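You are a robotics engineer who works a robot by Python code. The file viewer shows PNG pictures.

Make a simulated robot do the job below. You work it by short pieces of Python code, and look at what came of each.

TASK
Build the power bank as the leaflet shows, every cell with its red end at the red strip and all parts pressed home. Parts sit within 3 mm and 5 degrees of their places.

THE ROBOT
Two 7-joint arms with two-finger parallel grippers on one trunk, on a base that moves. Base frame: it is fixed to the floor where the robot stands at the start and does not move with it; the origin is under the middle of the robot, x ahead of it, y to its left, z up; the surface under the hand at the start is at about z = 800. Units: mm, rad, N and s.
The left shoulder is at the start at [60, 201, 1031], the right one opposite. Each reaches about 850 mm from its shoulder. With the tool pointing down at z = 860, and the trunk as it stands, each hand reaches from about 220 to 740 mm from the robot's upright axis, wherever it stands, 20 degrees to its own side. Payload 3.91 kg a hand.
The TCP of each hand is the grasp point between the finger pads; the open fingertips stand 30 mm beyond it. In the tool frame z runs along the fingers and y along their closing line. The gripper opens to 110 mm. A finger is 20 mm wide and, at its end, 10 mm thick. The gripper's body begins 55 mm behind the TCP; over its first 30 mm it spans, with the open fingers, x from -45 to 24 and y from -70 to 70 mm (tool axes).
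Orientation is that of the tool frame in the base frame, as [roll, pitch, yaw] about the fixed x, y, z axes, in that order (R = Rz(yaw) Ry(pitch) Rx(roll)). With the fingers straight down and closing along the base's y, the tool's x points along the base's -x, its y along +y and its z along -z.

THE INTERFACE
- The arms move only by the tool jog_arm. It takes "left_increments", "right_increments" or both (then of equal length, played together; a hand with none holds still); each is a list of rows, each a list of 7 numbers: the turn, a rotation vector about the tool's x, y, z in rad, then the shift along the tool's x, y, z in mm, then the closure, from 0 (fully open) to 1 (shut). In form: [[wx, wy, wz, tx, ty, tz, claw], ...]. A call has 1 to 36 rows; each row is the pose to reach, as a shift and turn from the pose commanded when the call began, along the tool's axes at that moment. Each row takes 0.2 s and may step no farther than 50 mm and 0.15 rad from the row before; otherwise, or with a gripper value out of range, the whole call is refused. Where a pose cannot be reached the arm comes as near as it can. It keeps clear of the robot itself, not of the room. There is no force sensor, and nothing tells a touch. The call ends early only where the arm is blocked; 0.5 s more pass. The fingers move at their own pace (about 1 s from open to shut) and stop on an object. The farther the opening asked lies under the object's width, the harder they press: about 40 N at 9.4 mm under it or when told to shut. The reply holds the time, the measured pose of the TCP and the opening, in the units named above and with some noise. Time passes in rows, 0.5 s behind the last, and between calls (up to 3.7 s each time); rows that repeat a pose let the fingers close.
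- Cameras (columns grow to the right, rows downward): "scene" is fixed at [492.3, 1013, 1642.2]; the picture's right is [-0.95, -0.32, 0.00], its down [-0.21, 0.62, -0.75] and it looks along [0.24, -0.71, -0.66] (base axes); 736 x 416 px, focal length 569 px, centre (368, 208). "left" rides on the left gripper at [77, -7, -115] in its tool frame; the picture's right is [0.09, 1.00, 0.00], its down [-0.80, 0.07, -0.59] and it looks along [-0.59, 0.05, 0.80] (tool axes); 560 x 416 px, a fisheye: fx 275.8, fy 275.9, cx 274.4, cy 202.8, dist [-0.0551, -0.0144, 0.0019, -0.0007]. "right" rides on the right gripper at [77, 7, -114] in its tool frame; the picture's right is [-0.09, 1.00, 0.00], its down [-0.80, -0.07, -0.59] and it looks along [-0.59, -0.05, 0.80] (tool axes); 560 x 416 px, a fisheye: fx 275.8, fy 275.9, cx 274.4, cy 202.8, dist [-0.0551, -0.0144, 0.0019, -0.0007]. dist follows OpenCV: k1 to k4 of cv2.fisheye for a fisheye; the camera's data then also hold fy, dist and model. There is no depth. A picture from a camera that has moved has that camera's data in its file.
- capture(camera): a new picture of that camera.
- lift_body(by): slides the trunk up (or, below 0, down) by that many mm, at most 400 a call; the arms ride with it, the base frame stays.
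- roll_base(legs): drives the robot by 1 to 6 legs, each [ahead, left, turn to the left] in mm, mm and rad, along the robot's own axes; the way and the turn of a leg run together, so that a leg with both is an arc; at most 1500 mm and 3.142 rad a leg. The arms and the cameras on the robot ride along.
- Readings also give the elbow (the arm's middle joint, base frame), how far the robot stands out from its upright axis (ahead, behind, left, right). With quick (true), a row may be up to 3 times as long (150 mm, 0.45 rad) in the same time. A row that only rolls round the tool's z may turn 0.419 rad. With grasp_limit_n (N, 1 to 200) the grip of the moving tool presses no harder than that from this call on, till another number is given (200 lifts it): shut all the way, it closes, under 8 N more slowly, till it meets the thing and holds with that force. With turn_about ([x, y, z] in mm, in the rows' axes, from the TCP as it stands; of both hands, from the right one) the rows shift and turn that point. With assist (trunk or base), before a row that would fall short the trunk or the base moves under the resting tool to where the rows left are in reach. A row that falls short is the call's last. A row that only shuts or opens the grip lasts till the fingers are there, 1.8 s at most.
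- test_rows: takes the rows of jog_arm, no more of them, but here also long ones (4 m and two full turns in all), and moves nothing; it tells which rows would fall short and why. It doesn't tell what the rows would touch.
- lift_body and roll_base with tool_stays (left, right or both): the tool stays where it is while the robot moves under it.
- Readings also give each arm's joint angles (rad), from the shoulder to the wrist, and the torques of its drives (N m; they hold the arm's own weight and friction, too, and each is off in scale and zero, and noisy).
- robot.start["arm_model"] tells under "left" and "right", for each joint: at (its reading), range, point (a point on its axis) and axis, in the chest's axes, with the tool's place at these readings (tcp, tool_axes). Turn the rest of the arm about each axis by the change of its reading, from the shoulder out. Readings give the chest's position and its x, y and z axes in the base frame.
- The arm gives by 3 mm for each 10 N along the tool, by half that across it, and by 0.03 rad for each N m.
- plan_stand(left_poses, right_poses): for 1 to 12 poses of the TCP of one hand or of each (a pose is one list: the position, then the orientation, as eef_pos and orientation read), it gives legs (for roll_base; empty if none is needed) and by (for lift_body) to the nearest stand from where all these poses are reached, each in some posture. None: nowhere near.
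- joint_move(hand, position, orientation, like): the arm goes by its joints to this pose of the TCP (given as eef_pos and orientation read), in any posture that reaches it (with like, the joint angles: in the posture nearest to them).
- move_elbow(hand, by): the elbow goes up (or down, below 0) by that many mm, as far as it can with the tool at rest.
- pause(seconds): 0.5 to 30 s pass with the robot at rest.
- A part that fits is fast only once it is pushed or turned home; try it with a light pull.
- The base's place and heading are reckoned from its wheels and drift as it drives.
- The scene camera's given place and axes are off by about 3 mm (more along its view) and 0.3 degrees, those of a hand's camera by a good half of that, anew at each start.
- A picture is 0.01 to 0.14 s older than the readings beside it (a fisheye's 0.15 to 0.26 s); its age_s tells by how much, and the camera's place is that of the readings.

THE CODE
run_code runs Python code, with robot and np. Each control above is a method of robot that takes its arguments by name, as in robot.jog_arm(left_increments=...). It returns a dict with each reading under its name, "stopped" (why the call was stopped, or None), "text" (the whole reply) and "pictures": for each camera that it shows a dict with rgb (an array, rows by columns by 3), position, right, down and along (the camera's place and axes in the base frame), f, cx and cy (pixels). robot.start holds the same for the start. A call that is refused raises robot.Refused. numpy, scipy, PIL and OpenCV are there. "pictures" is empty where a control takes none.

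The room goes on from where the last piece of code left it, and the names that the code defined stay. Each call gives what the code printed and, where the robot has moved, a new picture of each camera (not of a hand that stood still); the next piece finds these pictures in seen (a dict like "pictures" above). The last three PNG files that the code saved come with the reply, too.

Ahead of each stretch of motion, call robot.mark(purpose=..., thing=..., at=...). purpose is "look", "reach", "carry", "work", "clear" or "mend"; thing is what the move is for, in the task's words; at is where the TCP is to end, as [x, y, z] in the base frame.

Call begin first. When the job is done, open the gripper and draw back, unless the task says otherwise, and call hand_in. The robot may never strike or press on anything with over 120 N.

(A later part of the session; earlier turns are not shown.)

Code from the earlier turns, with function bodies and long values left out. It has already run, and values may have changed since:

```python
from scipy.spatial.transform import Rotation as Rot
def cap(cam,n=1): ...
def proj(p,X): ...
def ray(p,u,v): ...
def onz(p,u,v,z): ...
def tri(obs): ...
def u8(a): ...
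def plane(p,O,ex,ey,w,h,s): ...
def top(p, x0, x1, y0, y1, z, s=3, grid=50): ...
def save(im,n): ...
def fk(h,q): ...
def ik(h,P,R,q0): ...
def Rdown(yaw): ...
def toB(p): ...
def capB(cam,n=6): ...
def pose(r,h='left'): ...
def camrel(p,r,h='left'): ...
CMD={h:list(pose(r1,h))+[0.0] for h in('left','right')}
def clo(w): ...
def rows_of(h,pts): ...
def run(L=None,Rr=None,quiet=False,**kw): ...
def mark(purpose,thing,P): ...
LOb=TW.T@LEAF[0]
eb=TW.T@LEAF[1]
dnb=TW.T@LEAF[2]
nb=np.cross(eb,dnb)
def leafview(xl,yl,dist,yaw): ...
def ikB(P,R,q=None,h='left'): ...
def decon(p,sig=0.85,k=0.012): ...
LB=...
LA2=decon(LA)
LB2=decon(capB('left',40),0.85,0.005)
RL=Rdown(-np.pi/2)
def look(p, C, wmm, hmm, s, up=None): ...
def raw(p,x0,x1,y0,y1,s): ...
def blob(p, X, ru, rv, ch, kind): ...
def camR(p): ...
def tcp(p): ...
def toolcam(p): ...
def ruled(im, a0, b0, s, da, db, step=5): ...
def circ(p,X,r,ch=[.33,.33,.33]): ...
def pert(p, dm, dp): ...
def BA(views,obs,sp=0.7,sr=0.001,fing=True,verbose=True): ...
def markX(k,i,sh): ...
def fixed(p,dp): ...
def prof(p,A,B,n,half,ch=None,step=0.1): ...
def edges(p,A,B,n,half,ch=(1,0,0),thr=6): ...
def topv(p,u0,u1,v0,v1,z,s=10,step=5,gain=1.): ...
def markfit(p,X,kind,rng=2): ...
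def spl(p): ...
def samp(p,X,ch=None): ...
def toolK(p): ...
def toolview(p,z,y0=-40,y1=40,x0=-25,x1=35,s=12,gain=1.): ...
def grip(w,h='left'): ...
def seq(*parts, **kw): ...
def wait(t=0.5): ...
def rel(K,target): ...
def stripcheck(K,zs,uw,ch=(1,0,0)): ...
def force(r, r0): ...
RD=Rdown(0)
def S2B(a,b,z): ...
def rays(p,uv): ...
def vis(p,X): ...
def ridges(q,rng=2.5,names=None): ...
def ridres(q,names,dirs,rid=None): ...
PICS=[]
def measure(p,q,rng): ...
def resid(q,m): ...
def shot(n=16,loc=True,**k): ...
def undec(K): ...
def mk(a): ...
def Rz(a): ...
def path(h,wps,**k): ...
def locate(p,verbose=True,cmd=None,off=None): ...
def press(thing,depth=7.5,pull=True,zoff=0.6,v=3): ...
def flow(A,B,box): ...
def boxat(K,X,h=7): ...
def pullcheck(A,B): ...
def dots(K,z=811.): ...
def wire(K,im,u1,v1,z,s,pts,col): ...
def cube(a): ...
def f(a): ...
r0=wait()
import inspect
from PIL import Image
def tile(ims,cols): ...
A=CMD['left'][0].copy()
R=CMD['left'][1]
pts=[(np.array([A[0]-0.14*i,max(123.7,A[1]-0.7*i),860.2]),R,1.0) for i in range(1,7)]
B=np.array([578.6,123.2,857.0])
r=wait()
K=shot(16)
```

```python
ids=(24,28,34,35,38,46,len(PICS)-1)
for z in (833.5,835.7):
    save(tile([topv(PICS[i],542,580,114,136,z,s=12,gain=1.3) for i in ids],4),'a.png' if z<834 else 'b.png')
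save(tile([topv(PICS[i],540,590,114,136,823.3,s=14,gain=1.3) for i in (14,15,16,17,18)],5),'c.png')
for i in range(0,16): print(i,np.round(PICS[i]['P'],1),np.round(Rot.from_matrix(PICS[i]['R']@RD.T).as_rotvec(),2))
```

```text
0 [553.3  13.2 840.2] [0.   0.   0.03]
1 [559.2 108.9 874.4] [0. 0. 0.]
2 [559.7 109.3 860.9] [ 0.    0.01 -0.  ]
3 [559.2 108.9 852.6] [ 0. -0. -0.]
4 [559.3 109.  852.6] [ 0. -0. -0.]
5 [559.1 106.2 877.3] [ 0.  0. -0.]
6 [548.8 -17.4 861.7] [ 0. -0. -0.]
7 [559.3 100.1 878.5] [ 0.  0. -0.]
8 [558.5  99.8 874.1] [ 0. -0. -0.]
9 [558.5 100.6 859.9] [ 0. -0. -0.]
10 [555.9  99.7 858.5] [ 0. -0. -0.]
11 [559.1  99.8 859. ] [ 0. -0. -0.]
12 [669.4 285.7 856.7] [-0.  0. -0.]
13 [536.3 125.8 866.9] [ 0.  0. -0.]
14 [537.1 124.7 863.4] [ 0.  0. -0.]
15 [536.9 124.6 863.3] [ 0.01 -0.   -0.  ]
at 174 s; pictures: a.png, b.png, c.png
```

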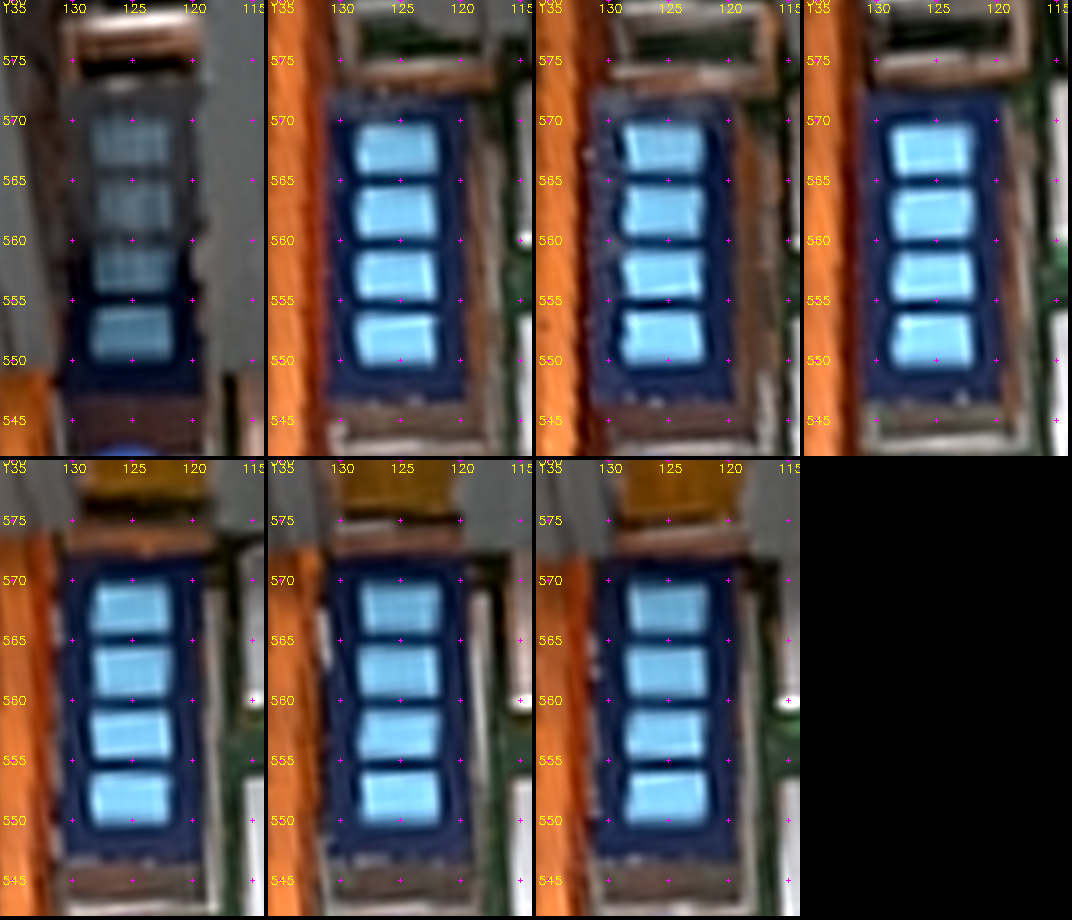

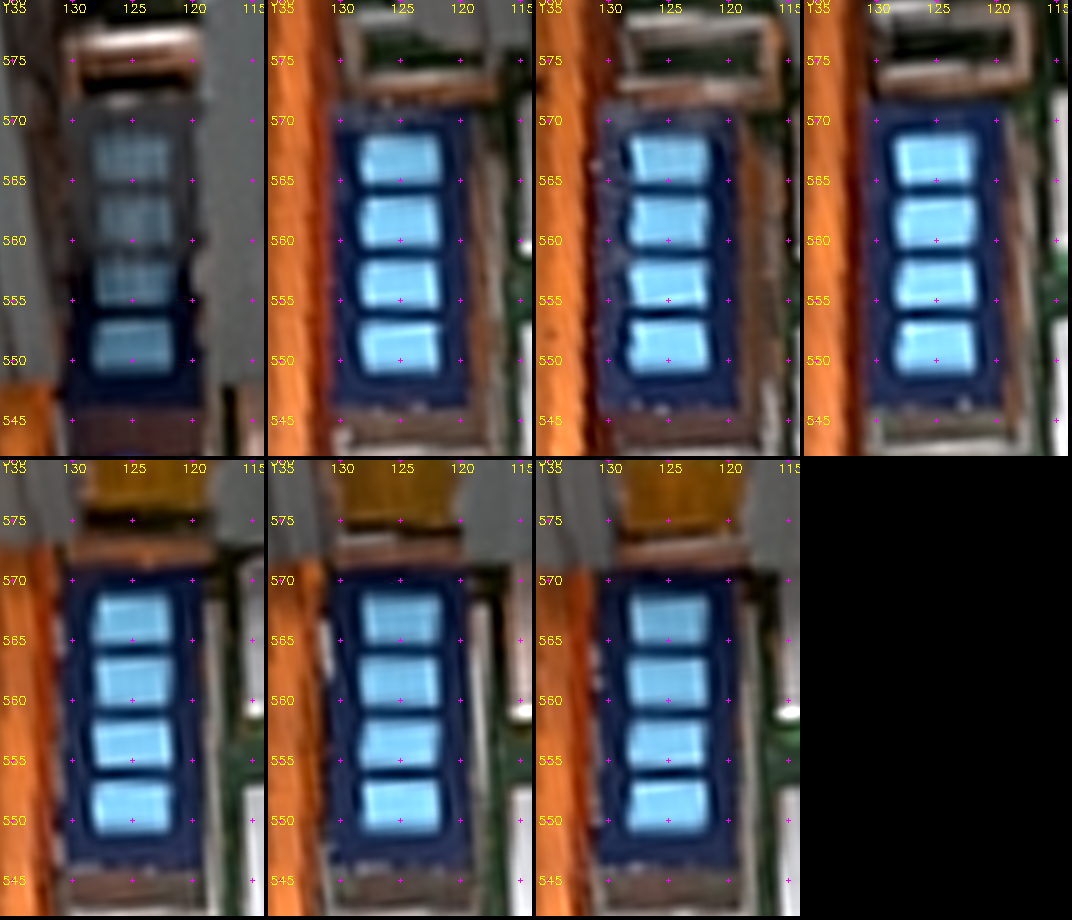

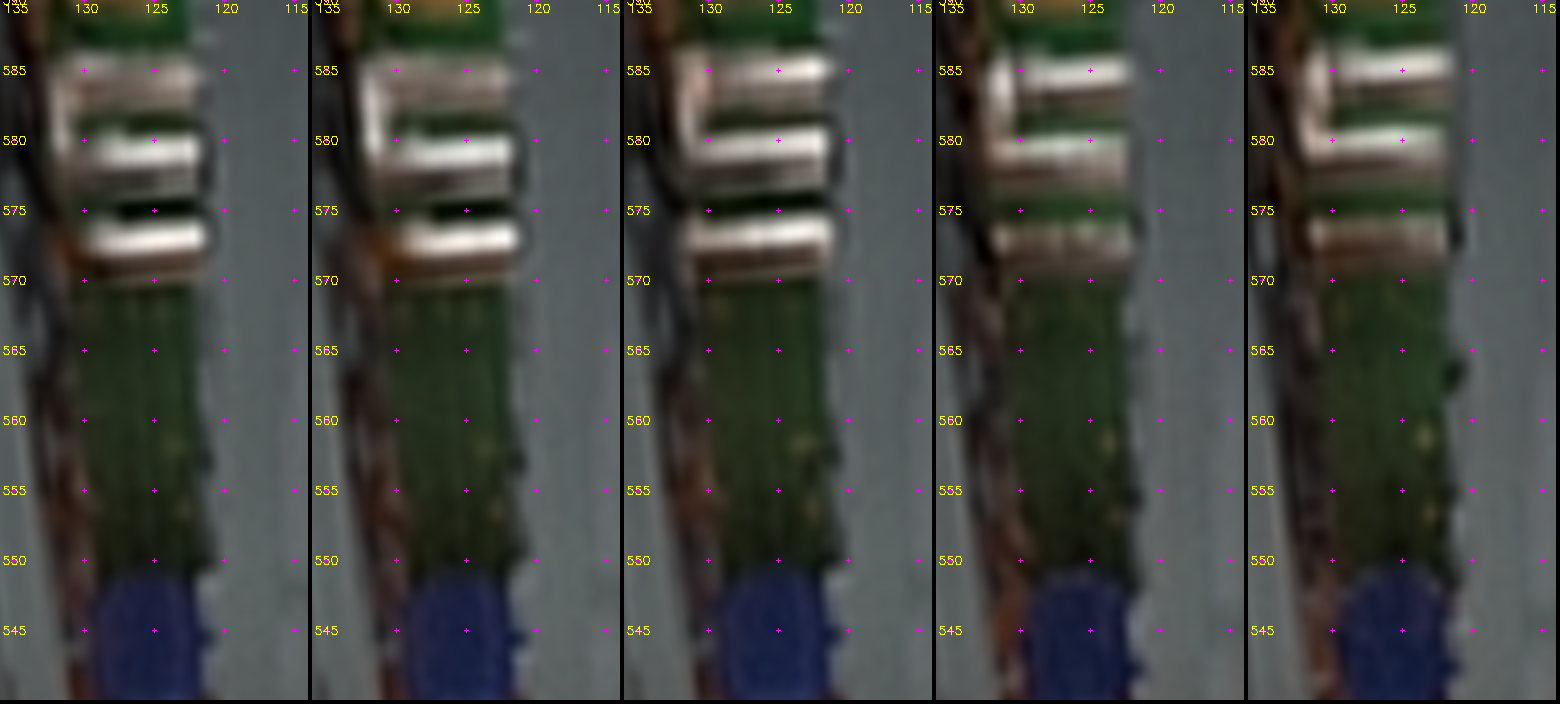

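```python
def tiltR(roll,pitch,yaw=0.0): return Rot.from_euler('xyz',[roll,pitch,yaw]).as_matrix()@RD
Rt=tiltR(0.04,0.11,0.0)
tip=np.array([581.3,125.5,824.7]);offn=np.array([2.6,1.2,0.7])
B=tip-Rt@[0,0,40.4]-offn
A=CMD['left'][0].copy()
mark('mend','fuse',B)
seq([dict(P=[A[0],A[1],864.6],v=5),dict(P=B,R=Rt,v=4)],quiet=True)
r=wait();print('F',force(r,r0))
K=shot(16);print('tip',np.round(K['P']+K['R']@[0,0,40.4],2))
save(topv(K,565,605,100,145,823.3,s=20,gain=1.5),'a.png')
save(toolview(K,40.4,y0=-25,y1=25,x0=-20,x1=25,s=18,gain=1.5),'b.png')
```

```text
t 175.8 meas [581.8 122.5 866.5] open 9.9 tq [-3.77, -10.6, 2.23, -5.42, 0.1, 0.27, 0.08]
F [ 0.3  0.1 -2.8]
marks 10 ridges 46 P [585.48 124.5  865.18] sd [0.09 0.1  0.21] -cam [2.33 0.89 0.39] -cmd [2.35 1.81 1.05] rot [-2.4 -1.6 -0.8] cost 11.0
tip [581.11 126.02 825.04]
at 176 s; pictures: scene, left, a.png, b.png
```

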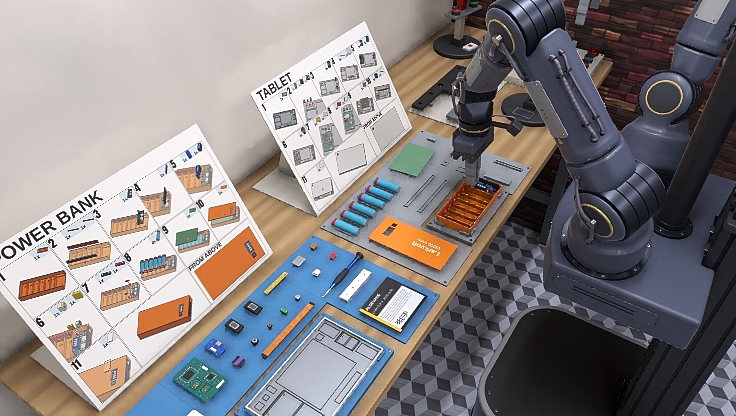

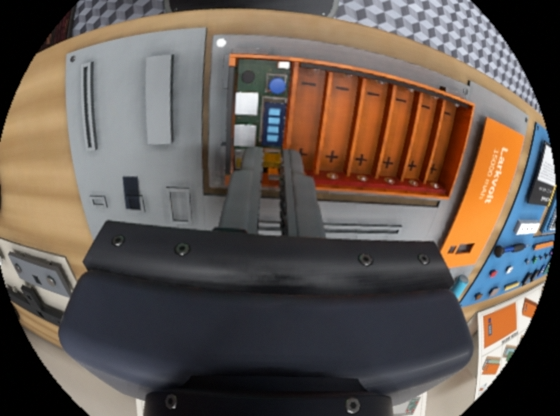

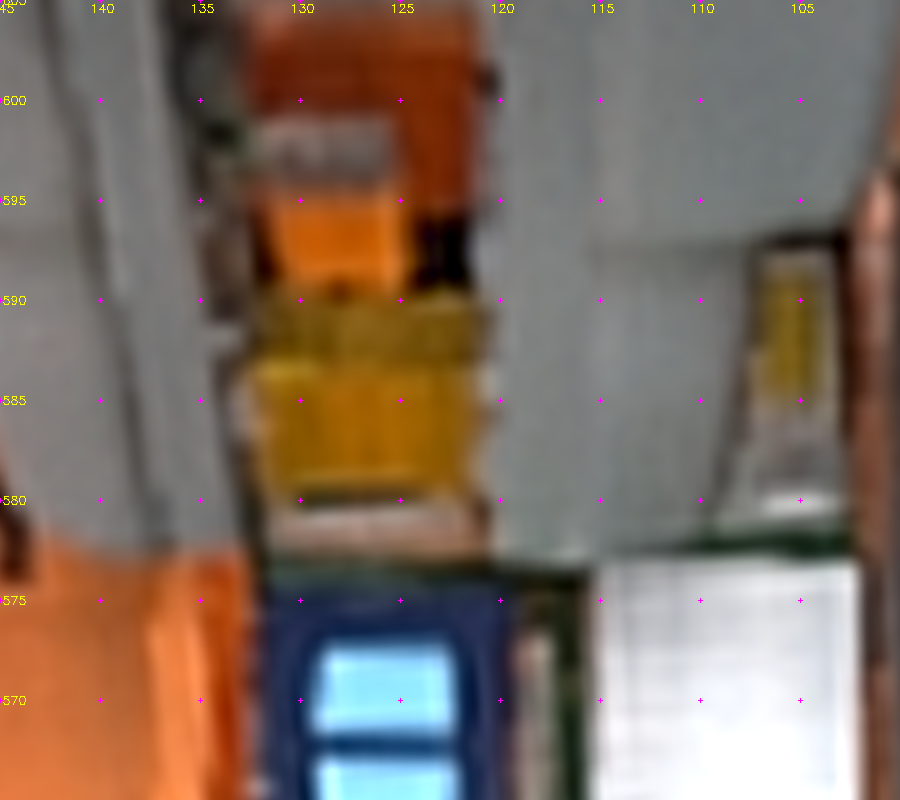

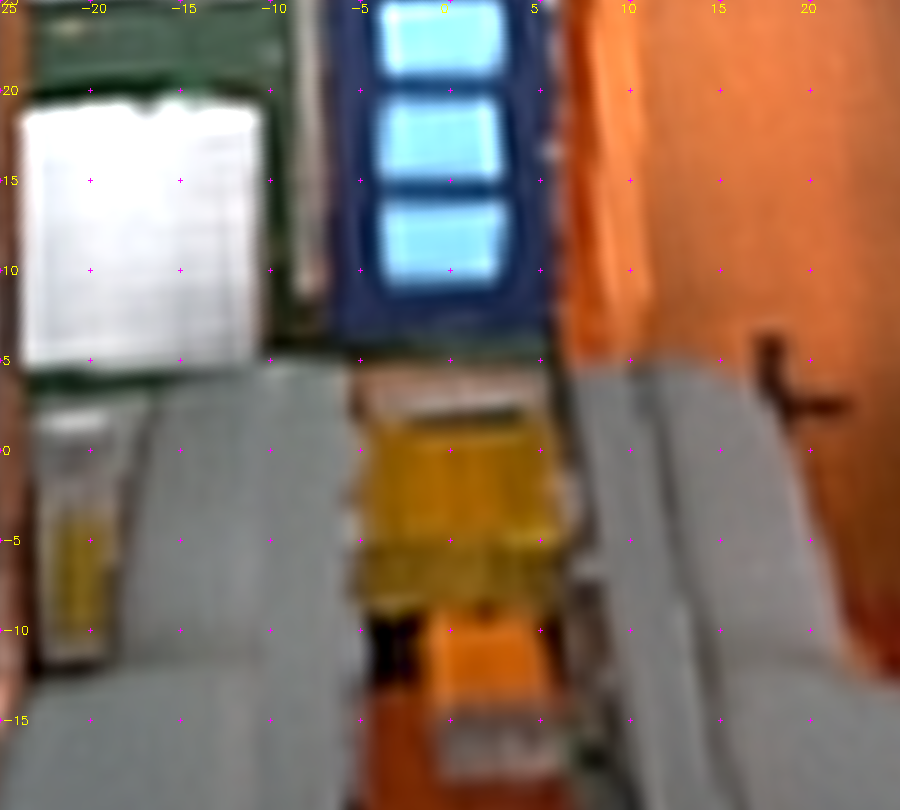

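```python
A=CMD['left'][0].copy()
mark('carry','fuse',A+[0.7,-1.2,-7])
seq([dict(P=A+[0,-0.4,-3.9],v=2),dict(P=A+[0.7,-1.3,-5.0],v=0.5)],quiet=True)
r=wait();print('F',force(r,r0))
K=shot(16);print('tip',np.round(K['P']+K['R']@[0,0,40.4],2))
save(topv(K,565,605,100,145,823.3,s=20,gain=1.5),'a.png')
```

```text
t 178.1 meas [582.4 122.2 859.8] open 9.9 tq [-3.48, -9.81, 1.88, -5.24, 0.02, 0.15, 0.07]
F [-0.2  0.1 -0.1]
marks 10 ridges 44 P [585.49 124.19 859.8 ] sd [0.08 0.09 0.19] -cam [ 2.04  2.78 -0.75] -cmd [1.65 2.8  0.68] rot [-4.1 -1.5  0.3] cost 11.1
tip [581.11 125.64 819.67]
at 178 s; pictures: scene, left, a.png
```

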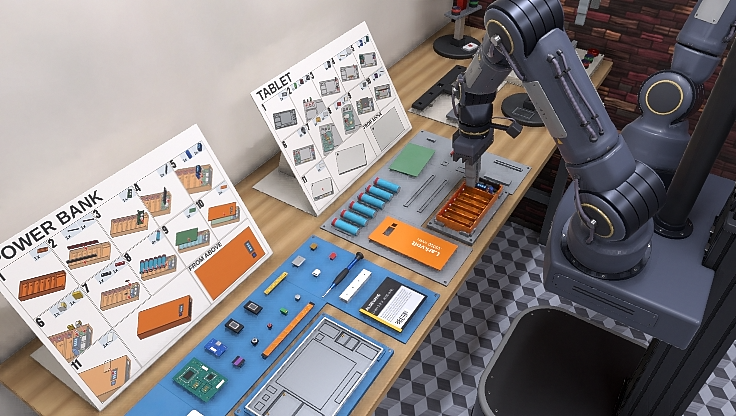

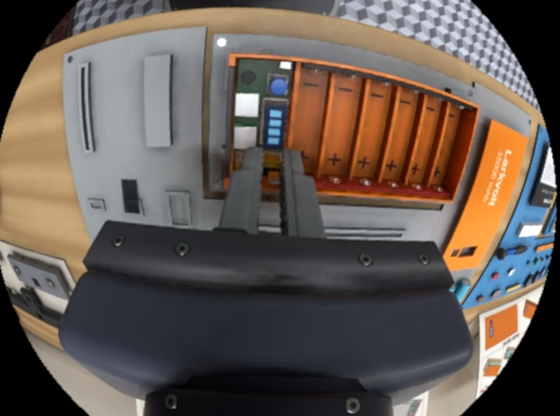

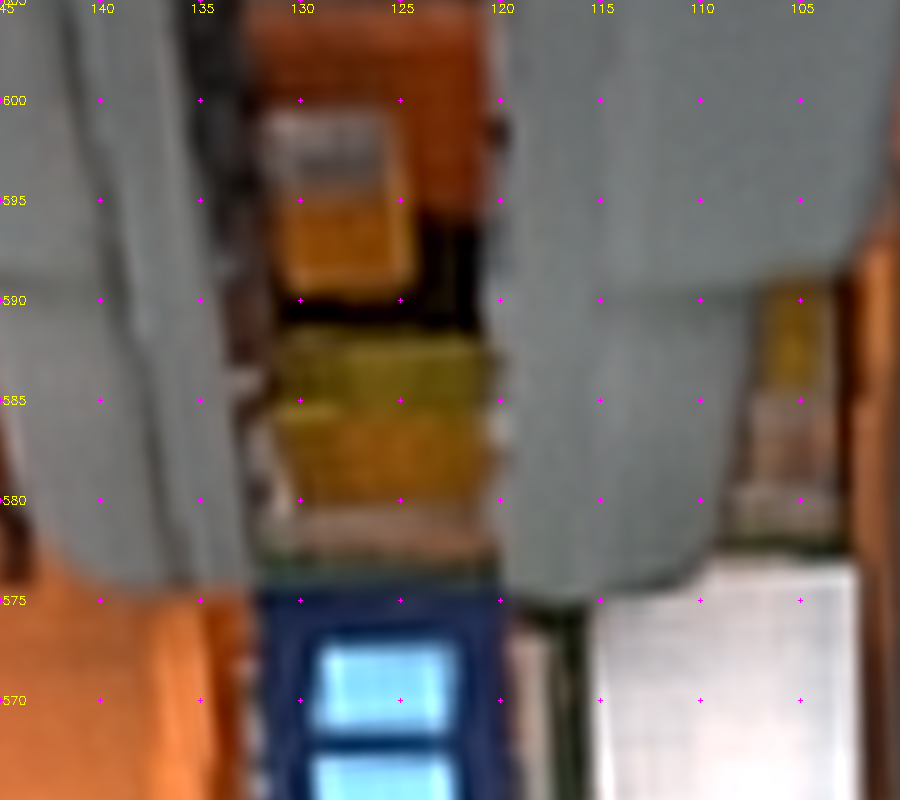

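```python
A=CMD['left'][0].copy()
mark('clear','fuse',A+[1,0,12])
B=np.array([582.0,115.0,868.5])
keep=list(CMD['left'])
pts=grip(14);CMD['left']=list(pts[-1])
pts+=path('left',[dict(P=A+[1.0,0,11],v=8),dict(P=[582.5,118,873],R=Rdown(-np.pi/4),c=1.0),dict(P=B,R=RL)],w=0.14)
CMD['left']=keep
run(pts)
r0=wait()
OFF=np.array([1.0,0.4,0.6])
K=shot(16)
save(topv(K,565,605,95,145,830.5,s=18,gain=1.5),'a.png')
Image.fromarray(np.clip(K['rgb'],0,255).astype(np.uint8)).resize((1120,832),Image.BICUBIC).save('c.png')
```

```text
t 181.9 rows 15 cmd [582.  115.  868.5] meas [581.3 114.8 868.9] rot err [-0.001  -0.0016  0.0012] open 0.0 tq [-4.03, -10.92, 2.85, -5.1, -0.06, 0.11, 0.11]
t 182.4 meas [581.4 114.8 868.9] open 0.0 tq [-3.78, -10.62, 3.21, -5.28, 0.03, 0.2, 0.1]
marks 6 ridges 26 P [583.54 116.51 869.08] sd [0.09 0.08 0.21] -cam [ 1.69 -0.5   0.01] -cmd [1.54 1.51 0.58] rot [-1.8 -2.8  4.5] cost 3.0
at 182 s; pictures: scene, left, a.png, c.png
```

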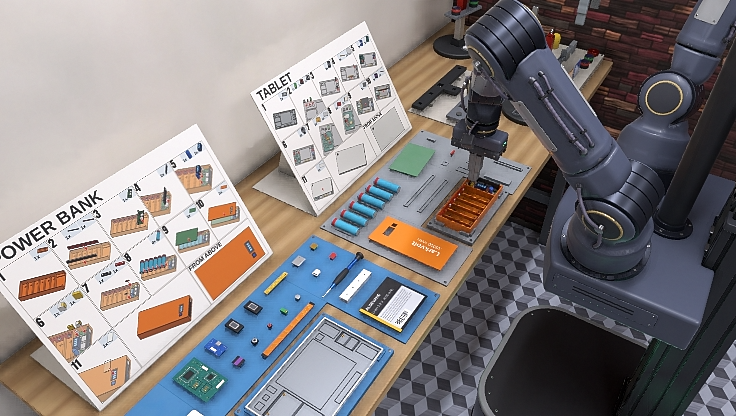

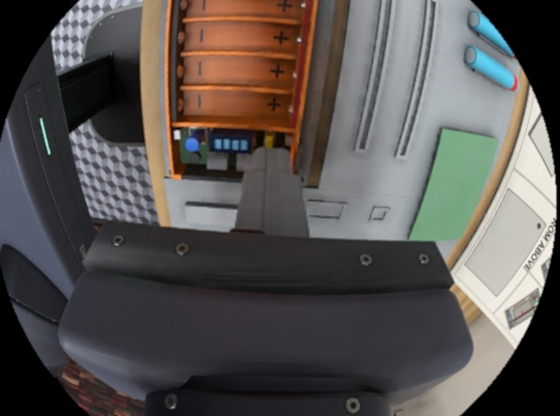

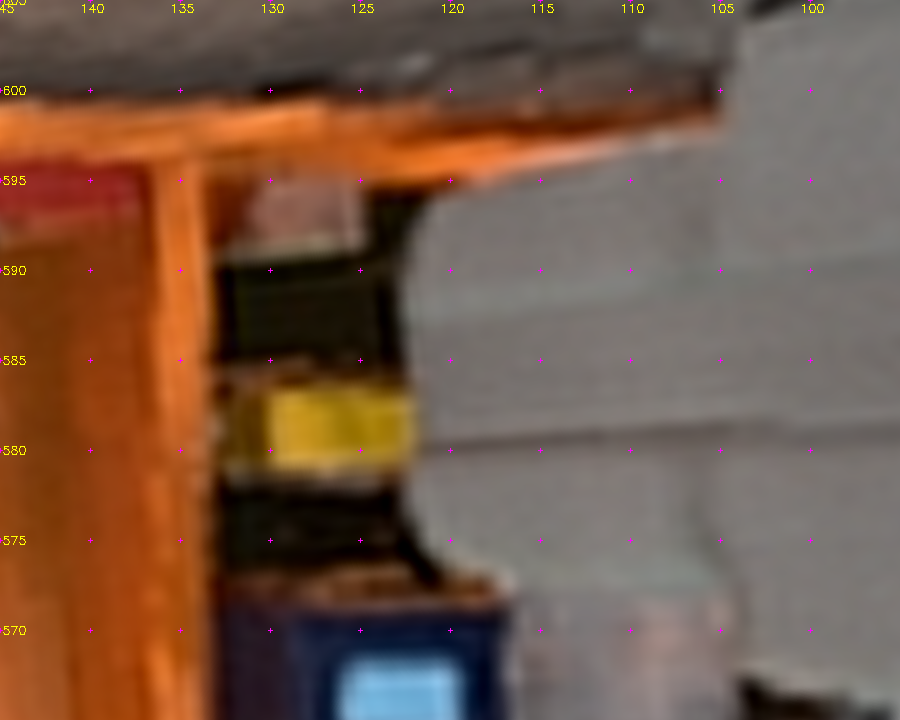

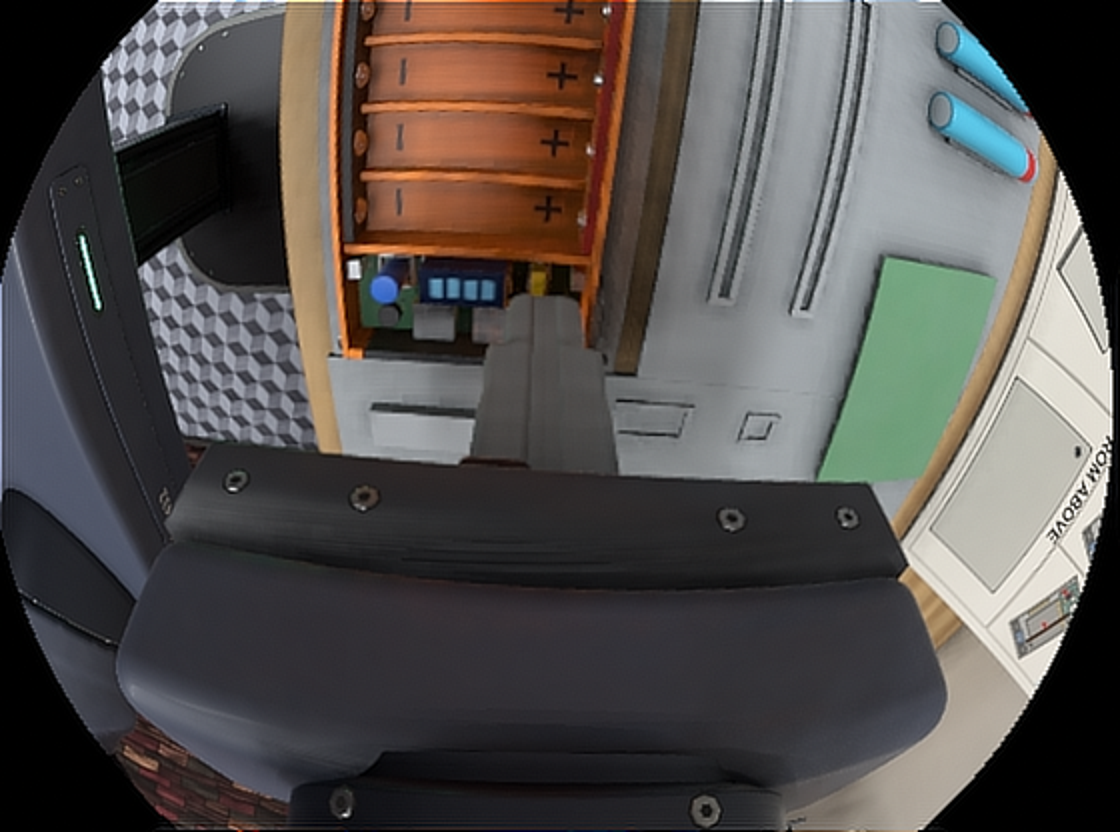

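```python
A=CMD['left'][0].copy()
B=np.array([A[0]+0.5,A[1]-0.3,849.8])
mark('work','fuse',B)
seq([dict(P=[B[0],B[1],861.5],v=6),dict(P=B,v=3)],quiet=True)
r=wait();print('F',force(r,r0))
K=shot(16)
save(topv(K,565,605,95,145,830.5,s=18,gain=1.5),'a.png')
```

```text
t 184.6 meas [582.1 113.9 859.9] open 0.0 tq [-1.57, -2.89, 0.06, -1.27, 0.21, -0.41, 0.08]
F [ 0.   2.9 26.2]
marks 6 ridges 28 P [584.17 115.46 859.94] sd [0.08 0.07 0.19] -cam [ 2.01  2.13 -0.02] -cmd [ 1.67  0.76 10.14] rot [ 6.3 -6.1  2. ] cost 3.7
at 185 s; pictures: scene, left, a.png
```

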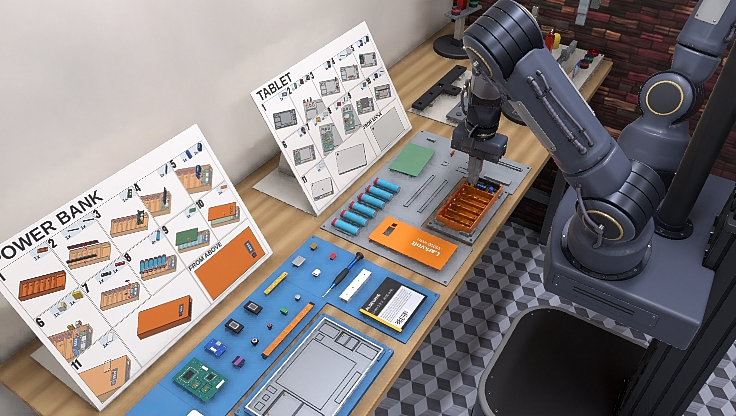

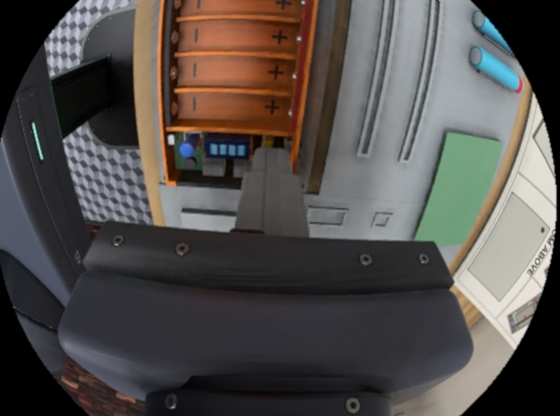

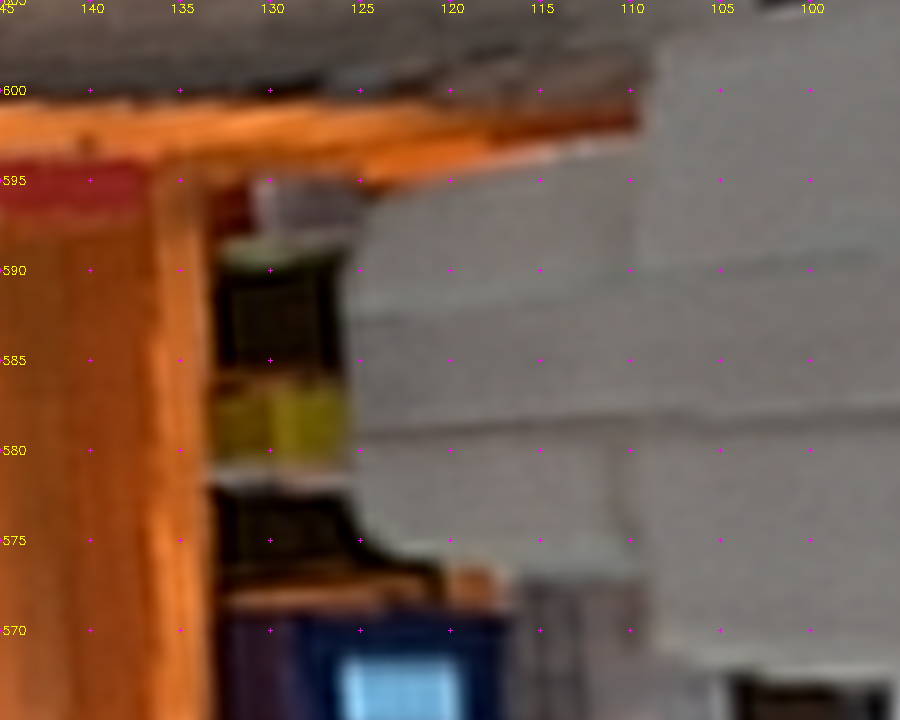

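```python
g=globals()
for k,v in list(g.items()):
    if isinstance(v,dict) and 'rgb' in v and 'position' in v: print(k,v['rgb'].shape,np.round(v['position'],0),np.round(v['along'],2))
print([k for k,v in g.items() if callable(v) and not k.startswith('_')])
print([k for k,v in g.items() if not callable(v) and not k.startswith('_')])
import os;print(os.listdir('.'))
```

```text
k (416, 560, 3) [505. 119. 978.] [ 0.59  0.06 -0.81]
S0 (416, 736, 3) [ 492. 1013. 1642.] [ 0.24 -0.71 -0.66]
L0 (416, 560, 3) [ 352.  118. 1217.] [ 0.59  0.05 -0.8 ]
R0 (416, 560, 3) [ 332. -170. 1220.] [ 0.59 -0.05 -0.81]
L1 (416, 560, 3) [ 559.  187. 1217.] [ 0.59  0.05 -0.81]
R1 (416, 560, 3) [ 539. -102. 1220.] [ 0.59 -0.06 -0.81]
S0b (416, 736, 3) [ 223. 1104. 1642.] [ 0.41 -0.63 -0.66]
L0b (416, 560, 3) [ 311.  203. 1217.] [ 0.56  0.2  -0.8 ]
R0b (416, 560, 3) [ 364.  -82. 1220.] [ 0.58  0.1  -0.81]
LA (416, 560, 3) [ 778.  646. 1062.] [ 0.79 -0.47 -0.39]
LB (416, 560, 3) [ 746.  842. 1013.] [ 0.87 -0.24 -0.44]
LA2 (416, 560, 3) [ 778.  646. 1062.] [ 0.79 -0.47 -0.39]
LB2 (416, 560, 3) [ 746.  842. 1013.] [ 0.87 -0.24 -0.44]
C1 (416, 560, 3) [ 554.  264. 1016.] [ 0.05 -0.59 -0.8 ]
C1d (416, 560, 3) [ 554.  264. 1016.] [ 0.05 -0.59 -0.8 ]
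C2 (416, 560, 3) [641. 257. 997.] [ 0.05 -0.59 -0.81]
C2d (416, 560, 3) [641. 257. 997.] [ 0.05 -0.59 -0.81]
L1d (416, 560, 3) [ 559.  187. 1217.] [ 0.59  0.05 -0.81]
K1 (416, 560, 3) [ 556.  263. 1015.] [ 0.05 -0.59 -0.8 ]
K2 (416, 560, 3) [643. 257. 997.] [ 0.05 -0.59 -0.81]
K1d (416, 560, 3) [ 556.  263. 1015.] [ 0.05 -0.59 -0.8 ]
K2d (416, 560, 3) [643. 257. 997.] [ 0.05 -0.59 -0.81]
K3 (416, 560, 3) [644. 261. 963.] [ 0.05 -0.59 -0.81]
K4 (416, 560, 3) [645. 261. 963.] [ 0.05 -0.59 -0.81]
K5 (416, 560, 3) [520. 277. 996.] [ 0.05 -0.59 -0.81]
K6 (416, 560, 3) [519. 278. 987.] [ 0.05 -0.59 -0.81]
K7 (416, 560, 3) [518. 279. 980.] [ 0.05 -0.59 -0.81]
K8 (416, 560, 3) [518. 279. 981.] [ 0.05 -0.59 -0.81]
S (416, 736, 3) [ 223. 1104. 1642.] [ 0.41 -0.63 -0.66]
K9 (416, 560, 3) [515. 278. 975.] [ 0.05 -0.59 -0.8 ]
K10 (416, 560, 3) [514. 277. 973.] [ 0.06 -0.59 -0.8 ]
K11 (416, 560, 3) [514. 277. 973.] [ 0.06 -0.59 -0.8 ]
K12 (416, 560, 3) [678. 260. 971.] [ 0.05 -0.59 -0.8 ]
K (416, 560, 3) [579. 191. 975.] [ 0.06 -0.59 -0.81]
K20 (416, 560, 3) [566. 143. 993.] [ 0.05 -0.59 -0.81]
K21 (416, 560, 3) [479.  15. 981.] [ 0.59  0.05 -0.81]
J1 (416, 560, 3) [ 556.  263. 1016.] [ 0.05 -0.59 -0.8 ]
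J2 (416, 560, 3) [644. 257. 997.] [ 0.05 -0.59 -0.81]
J12 (416, 560, 3) [679. 260. 971.] [ 0.05 -0.59 -0.8 ]
J20 (416, 560, 3) [566. 143. 994.] [ 0.05 -0.59 -0.81]
J21 (416, 560, 3) [478.  15. 981.] [ 0.59  0.05 -0.81]
J (416, 560, 3) [478.  15. 981.] [ 0.59  0.05 -0.81]
K30 (416, 560, 3) [483. 102. 992.] [ 0.59  0.05 -0.81]
R2 (416, 560, 3) [ 442. -334. 1220.] [ 0.59 -0.06 -0.81]
K31 (416, 560, 3) [472. -22. 976.] [ 0.59  0.05 -0.8 ]
K32 (416, 560, 3) [483.  95. 993.] [ 0.59  0.05 -0.8 ]
KK (416, 560, 3) [ 556.  263. 1016.] [ 0.05 -0.59 -0.8 ]
T (416, 560, 3) [  77.   -5. -114.] [-0.59  0.05  0.8 ]
Ka (416, 560, 3) [507.  95. 972.] [ 0.6   0.05 -0.8 ]
Kb (416, 560, 3) [483. 120. 976.] [ 0.59  0.05 -0.8 ]
Ka2 (416, 560, 3) [482.  95. 972.] [ 0.59  0.05 -0.8 ]
D1 (416, 560, 3) [ 556.  263. 1016.] [ 0.05 -0.59 -0.8 ]
K5x (416, 560, 3) [520. 277. 996.] [ 0.05 -0.59 -0.81]
x (416, 560, 3) [506. 118. 981.] [ 0.59  0.06 -0.81]
K40 (416, 560, 3) [685. -23. 982.] [ 0.59  0.05 -0.8 ]
K50 (416, 560, 3) [708.   1. 975.] [-0.59 -0.05 -0.8 ]
K51 (416, 560, 3) [710.  -4. 957.] [-0.59 -0.05 -0.8 ]
Kd (416, 560, 3) [684. -30. 960.] [ 0.59  0.06 -0.8 ]
K52 (416, 560, 3) [711.  -3. 956.] [-0.59 -0.05 -0.8 ]
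K53 (416, 560, 3) [508. 104. 982.] [ 0.59  0.05 -0.8 ]
K54 (416, 560, 3) [508. 104. 980.] [ 0.59  0.05 -0.8 ]
K55 (416, 560, 3) [508. 104. 979.] [ 0.6   0.05 -0.8 ]
K56 (416, 560, 3) [511. 107. 993.] [ 0.59  0.05 -0.8 ]
K60 (416, 560, 3) [648. 157. 972.] [ 0.55  0.22 -0.8 ]
K61 (416, 560, 3) [650. 157. 960.] [ 0.55  0.22 -0.81]
K62 (416, 560, 3) [506. 118. 981.] [ 0.59  0.06 -0.81]
K63 (416, 560, 3) [506. 120. 979.] [ 0.59  0.06 -0.8 ]
K64 (416, 560, 3) [505. 120. 978.] [ 0.59  0.06 -0.8 ]
K65 (416, 560, 3) [505. 119. 978.] [ 0.59  0.06 -0.81]
K66 (416, 560, 3) [505. 119. 978.] [ 0.59  0.06 -0.81]
K67 (416, 560, 3) [505. 119. 978.] [ 0.59  0.06 -0.81]
K68 (416, 560, 3) [505. 119. 980.] [ 0.59  0.06 -0.8 ]
K69 (416, 560, 3) [506. 120. 978.] [ 0.59  0.06 -0.8 ]
['Rot', 'cap', 'proj', 'ray', 'onz', 'tri', 'u8', 'plane', 'top', 'save', 'fk', 'least_squares', 'ik', 'Rdown', 'toB', 'capB', 'pose', 'camrel', 'Slerp', 'clo', 'path', 'rows_of', 'run', 'mark', 'leafview', 'ikB', 'decon', 'look', 'raw', 'gaussian_filter', 'map_coordinates', 'samp', 'blob', 'rel', 'camR', 'tcp', 'toolcam', 'ruled', 'toolview', 'circ', 'pert', 'BA', 'markX', 'f', 'fixed', 'prof', 'edges', 'topv', 'erf', 'markfit', 'spl', 'locate', 'shot', 'toolK', 'grip', 'seq', 'wait', 'stripcheck', 'force', 'S2B', 'rays', 'vis', 'ridges', 'ridres', 'measure', 'resid', 'undec', 'mk', 'Rz', 'press', 'flow', 'boxat', 'pullcheck', 'dots', 'wire', 'cube', 'tile', 'tiltR']
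['robot', 'np', 'seen', 'Image', 'cv2', 'json', 'k', 'v', 'c', 'p', 'im', 'time', 'S0', 'L0', 'R0', 'BR', 'BL', 'e', 'W', 'd', 't', 'TR', 'H', 'dn', 'LO', 'LEAF', 'ps', 'AM', 'q0', 'ur', 'vr', 'nm', 'u', 'yaw', 'q', 'er', 'TH', 'EU', 'EV', 'EZ', 'TW', 'tgt', 'th', 'V', 'leg', 'r', 'L1', 'R1', 'S0b', 'L0b', 'R0b', 'rr', 'h', 'a', 'b', 'r1', 'LOG', 'CMD', 'LAST', 'LOb', 'eb', 'dnb', 'nb', 'CH', 'CR', 'VA', 'VB', 'P', 'R', 'tips', 'pa', 'pr', 'LA', 'pb', 'LB', 'LA2', 'LB2', 'RL', 'Rm', 'pc', 'C1', 'C1d', 'C2', 'C2d', 'marks', 'views', 'i', 'X', 'res', 'X3', 'res3', 'MT', 'MR', 'L1d', 'obs', 'pts', 'Y', 'gu', 'gv', 'I', 'm', 'sp', 'sr', 'dm', 'dp', 'DM', 'PITCH', 'vn', 's', 'SH', 'K1', 'K2', 'K1d', 'K2d', 'U_', 'V_', 'z', 'v0', 'v1', 'HIST', 'ndi', 'tg', 'K3', 'K4', 'K5', 'K6', 'K7', 'K8', 'S', 'A', 'B', 'K9', 'r0', 'K10', 'K11', 'K12', 'K', 'c2', 'K20', 'RD', 'K21', 'RID', 'SC', 'OFF', 'USE', 'PICS', 'J1', 'J2', 'J12', 'J20', 'J21', 'J', 'Js', 'K30', 'R2', 'K31', 'g', 'K32', 'KK', 'T', 'sx', 'Ka', 'lift', 'Kb', 'Ka2', 'D1', 'K5x', 'x', 'K40', 'CMD_', 'RF', 'K50', 'gg', 'K51', 'Kd', 'K52', 'dist', 'zb', 'K53', 'K54', 'K55', 'ims', 'vb', 'o', 'ob', 'C', 'K56', 'K60', 'K61', 'K62', 'K63', 'K64', 'K65', 'K66', 'K67', 'R_', 'Rf', 'Pf', 'K68', 'K69', 'inspect', 'ImageDraw', 'ids', 'Rt', 'tip', 'offn', 'keep']
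['now.json', '.link', '.new', 'a.png', '.mark', 'c.png', '.shown', 'printed.txt', 'pics', 'b.png']
at 185 s; pictures: none, as the robot has not moved
```

```python
for nm_,pp in (('a.png',LA2),('b.png',LB2)):
    Image.fromarray(np.clip(pp['rgb'],0,255).astype(np.uint8)).resize((1680,1248),Image.BICUBIC).save(nm_)
```

```text
at 185 s; pictures: a.png, b.png
```

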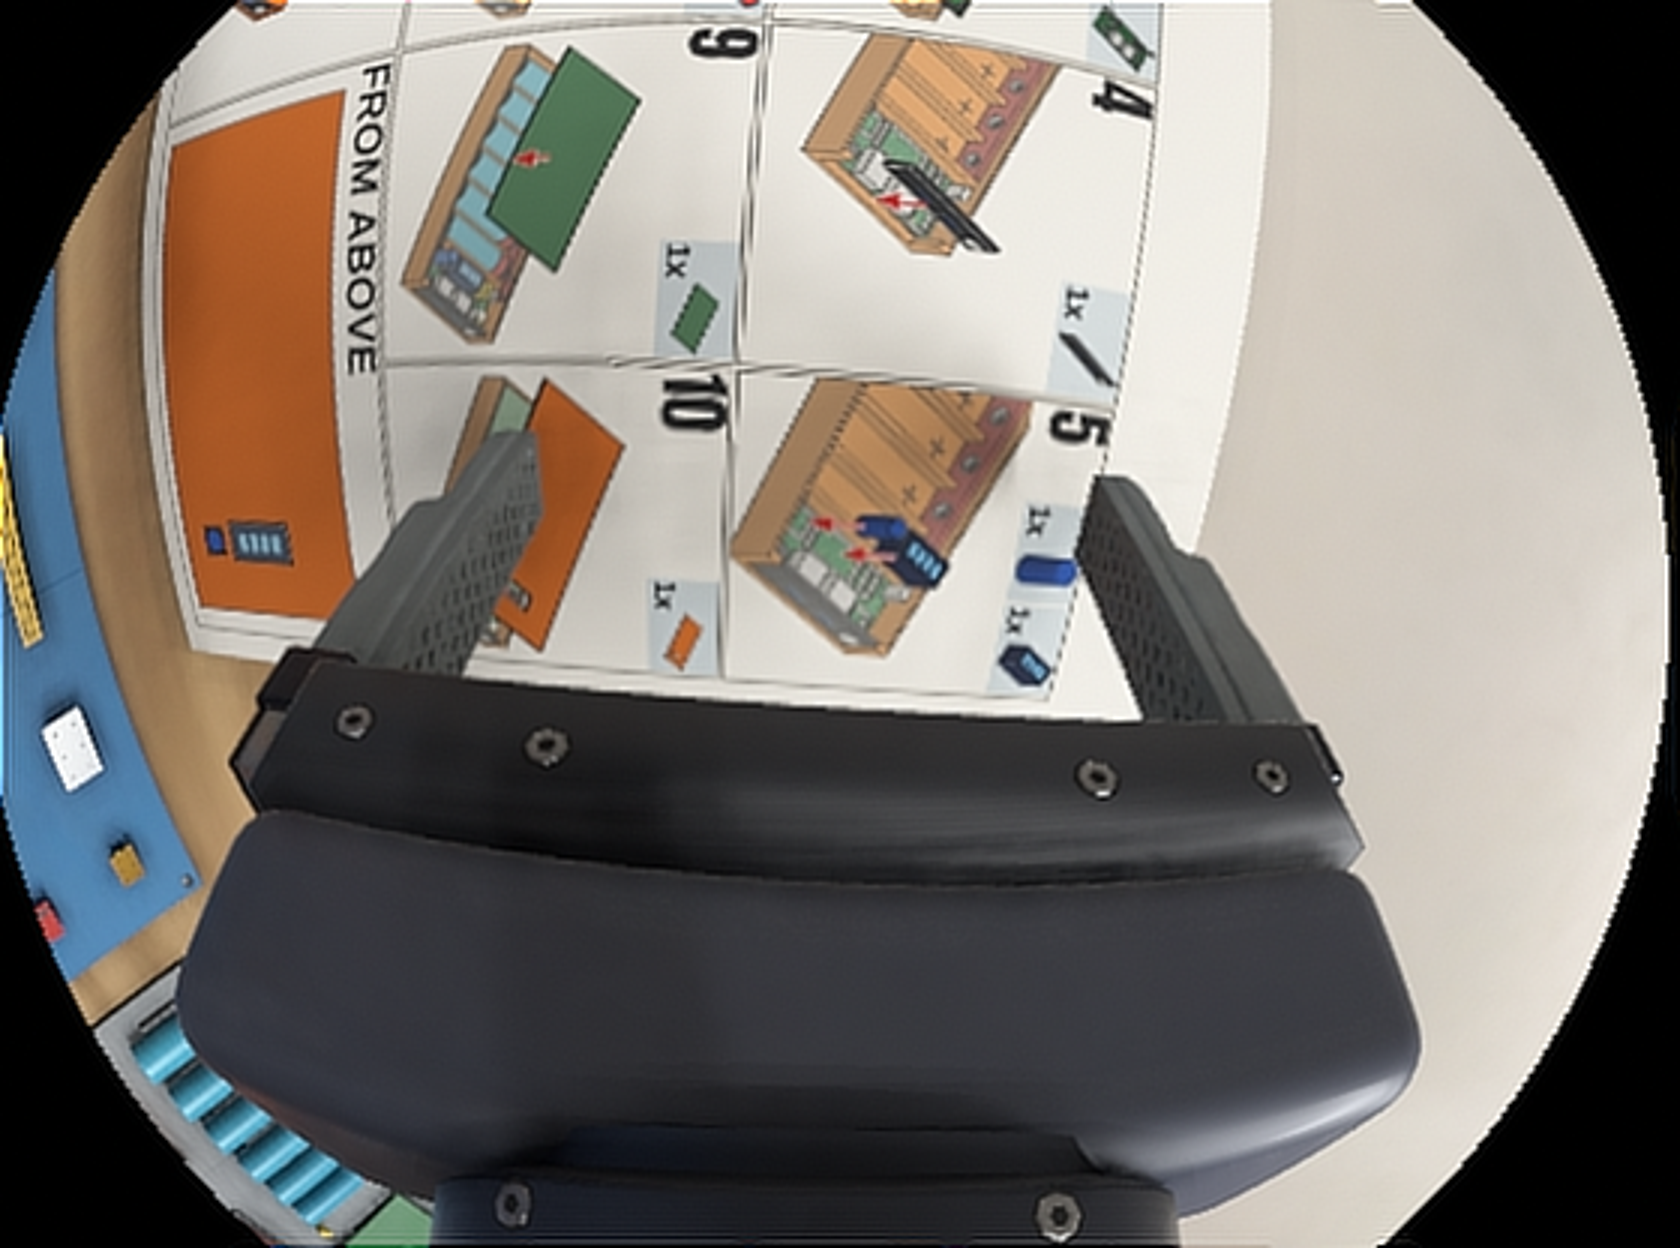

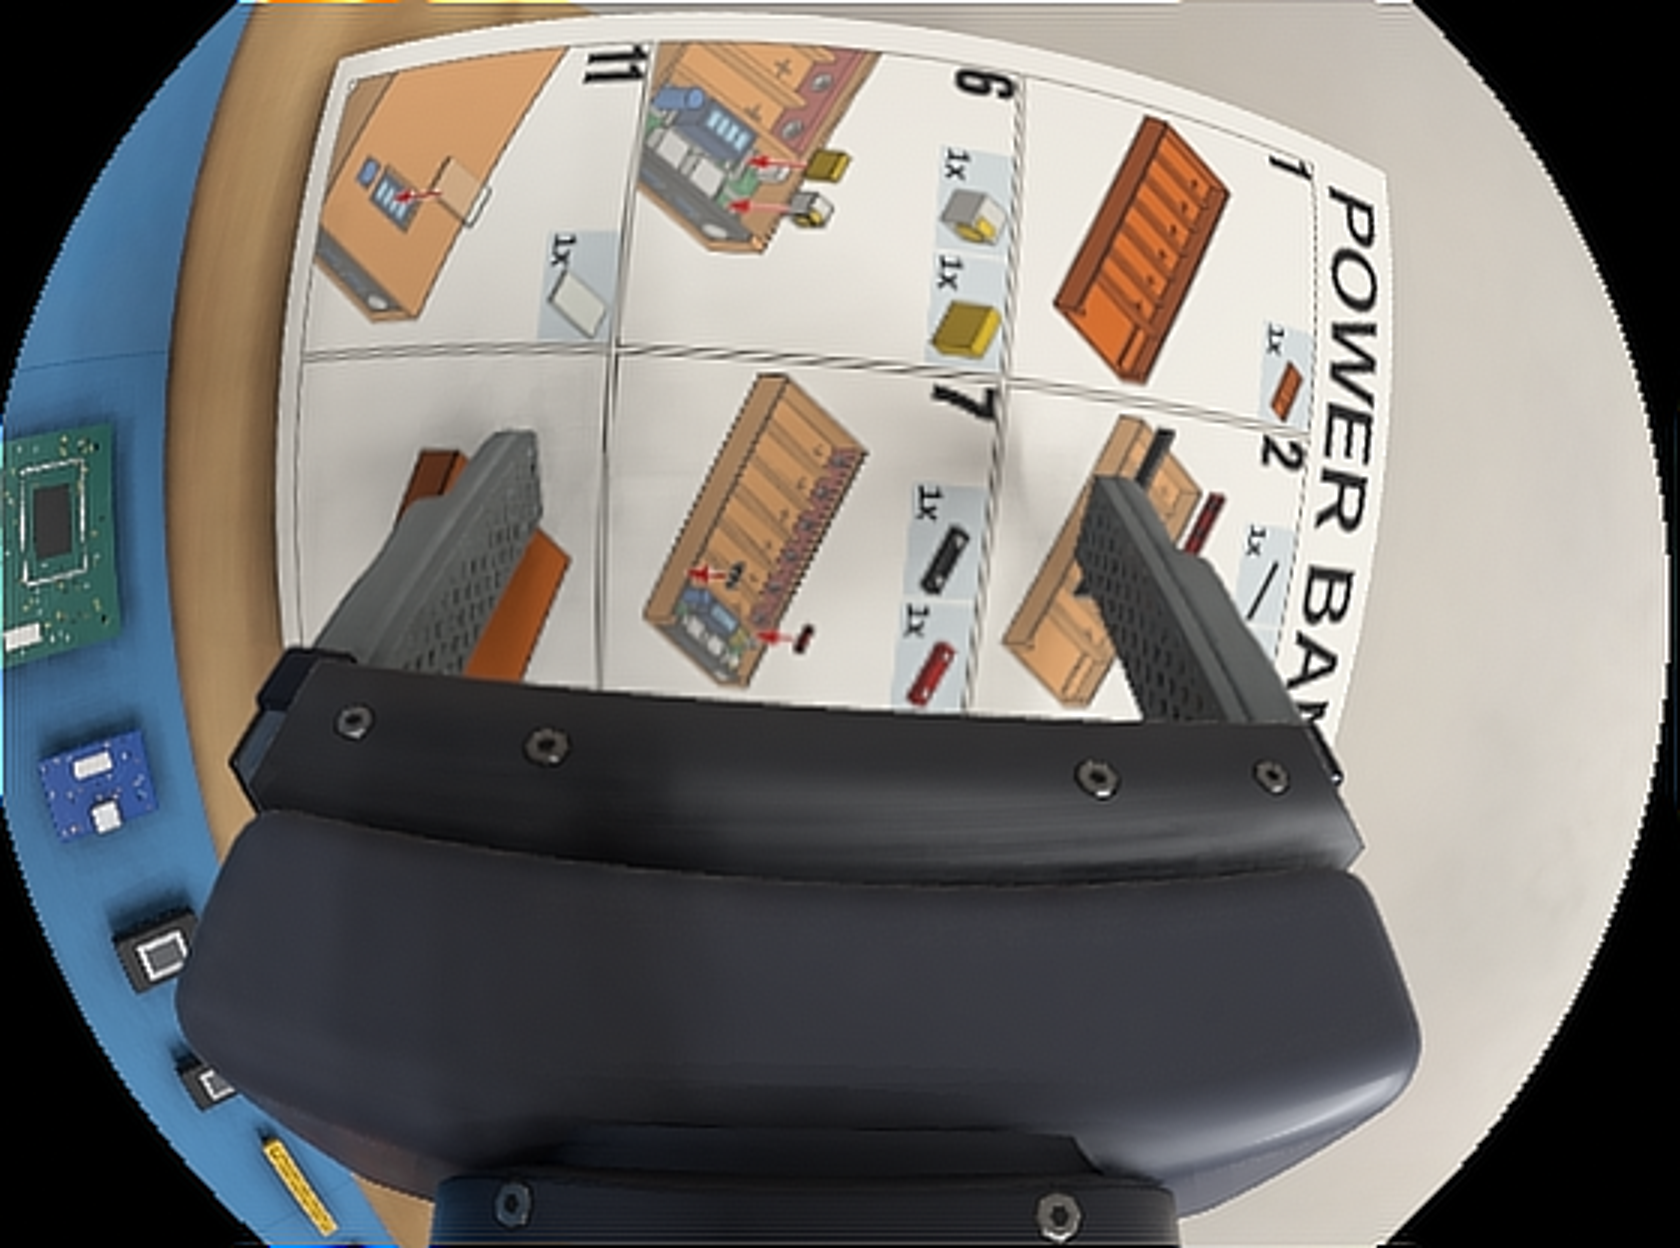

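```python
def leafxy(p,uv):
    d=ray(p,np.array(uv,float));t=((LOb-p['position'])@nb)/(d@nb);X=p['position']+t*d-LOb
    return X@eb,X@dnb
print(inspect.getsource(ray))
for uv in [(1000/3,385/3),(615/3,350/3),(600/3,690/3),(965/3,715/3)]: print(leafxy(LB2,uv))
```

```text
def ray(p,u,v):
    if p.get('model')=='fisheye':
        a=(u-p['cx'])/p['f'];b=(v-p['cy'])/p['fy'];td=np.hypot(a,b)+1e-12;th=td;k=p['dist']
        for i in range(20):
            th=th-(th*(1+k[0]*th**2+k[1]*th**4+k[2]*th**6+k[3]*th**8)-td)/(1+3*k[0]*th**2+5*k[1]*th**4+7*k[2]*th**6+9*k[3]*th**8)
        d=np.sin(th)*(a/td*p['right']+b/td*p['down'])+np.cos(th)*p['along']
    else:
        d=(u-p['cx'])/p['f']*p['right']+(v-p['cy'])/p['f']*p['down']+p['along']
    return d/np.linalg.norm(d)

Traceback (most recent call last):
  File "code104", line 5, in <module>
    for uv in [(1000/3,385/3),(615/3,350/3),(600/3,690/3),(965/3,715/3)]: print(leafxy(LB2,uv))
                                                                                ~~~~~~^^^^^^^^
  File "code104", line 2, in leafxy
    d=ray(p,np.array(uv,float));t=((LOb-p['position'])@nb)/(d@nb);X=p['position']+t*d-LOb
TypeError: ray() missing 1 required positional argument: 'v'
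at 185 s; pictures: none, as the robot has not moved
```

```python
def leafxy(p,uv):
    d=ray(p,uv[0],uv[1]);t=((LOb-p['position'])@nb)/(d@nb);X=p['position']+t*d-LOb
    return np.array([X@eb,X@dnb])
cs=np.array([leafxy(LB2,uv) for uv in [(1000/3,385/3),(615/3,350/3),(600/3,690/3),(965/3,715/3)]]);print(cs)
x0,y0=cs.min(0)-3;x1,y1=cs.max(0)+3
im=plane(LB2,LOb+x0*eb+y0*dnb,eb,dnb,x1-x0,y1-y0,14)
im2=plane(LB,LOb+x0*eb+y0*dnb,eb,dnb,x1-x0,y1-y0,14)
save(im,'a.png');save(im2,'b.png');print(im.shape)
```

```text
[[ 92.59481289 117.60322275]
 [ 91.22130864 205.49723918]
 [172.04737774 206.11690353]
 [172.14861467 116.89438943]]
(1333, 1216, 3)
at 185 s; pictures: a.png, b.png
```

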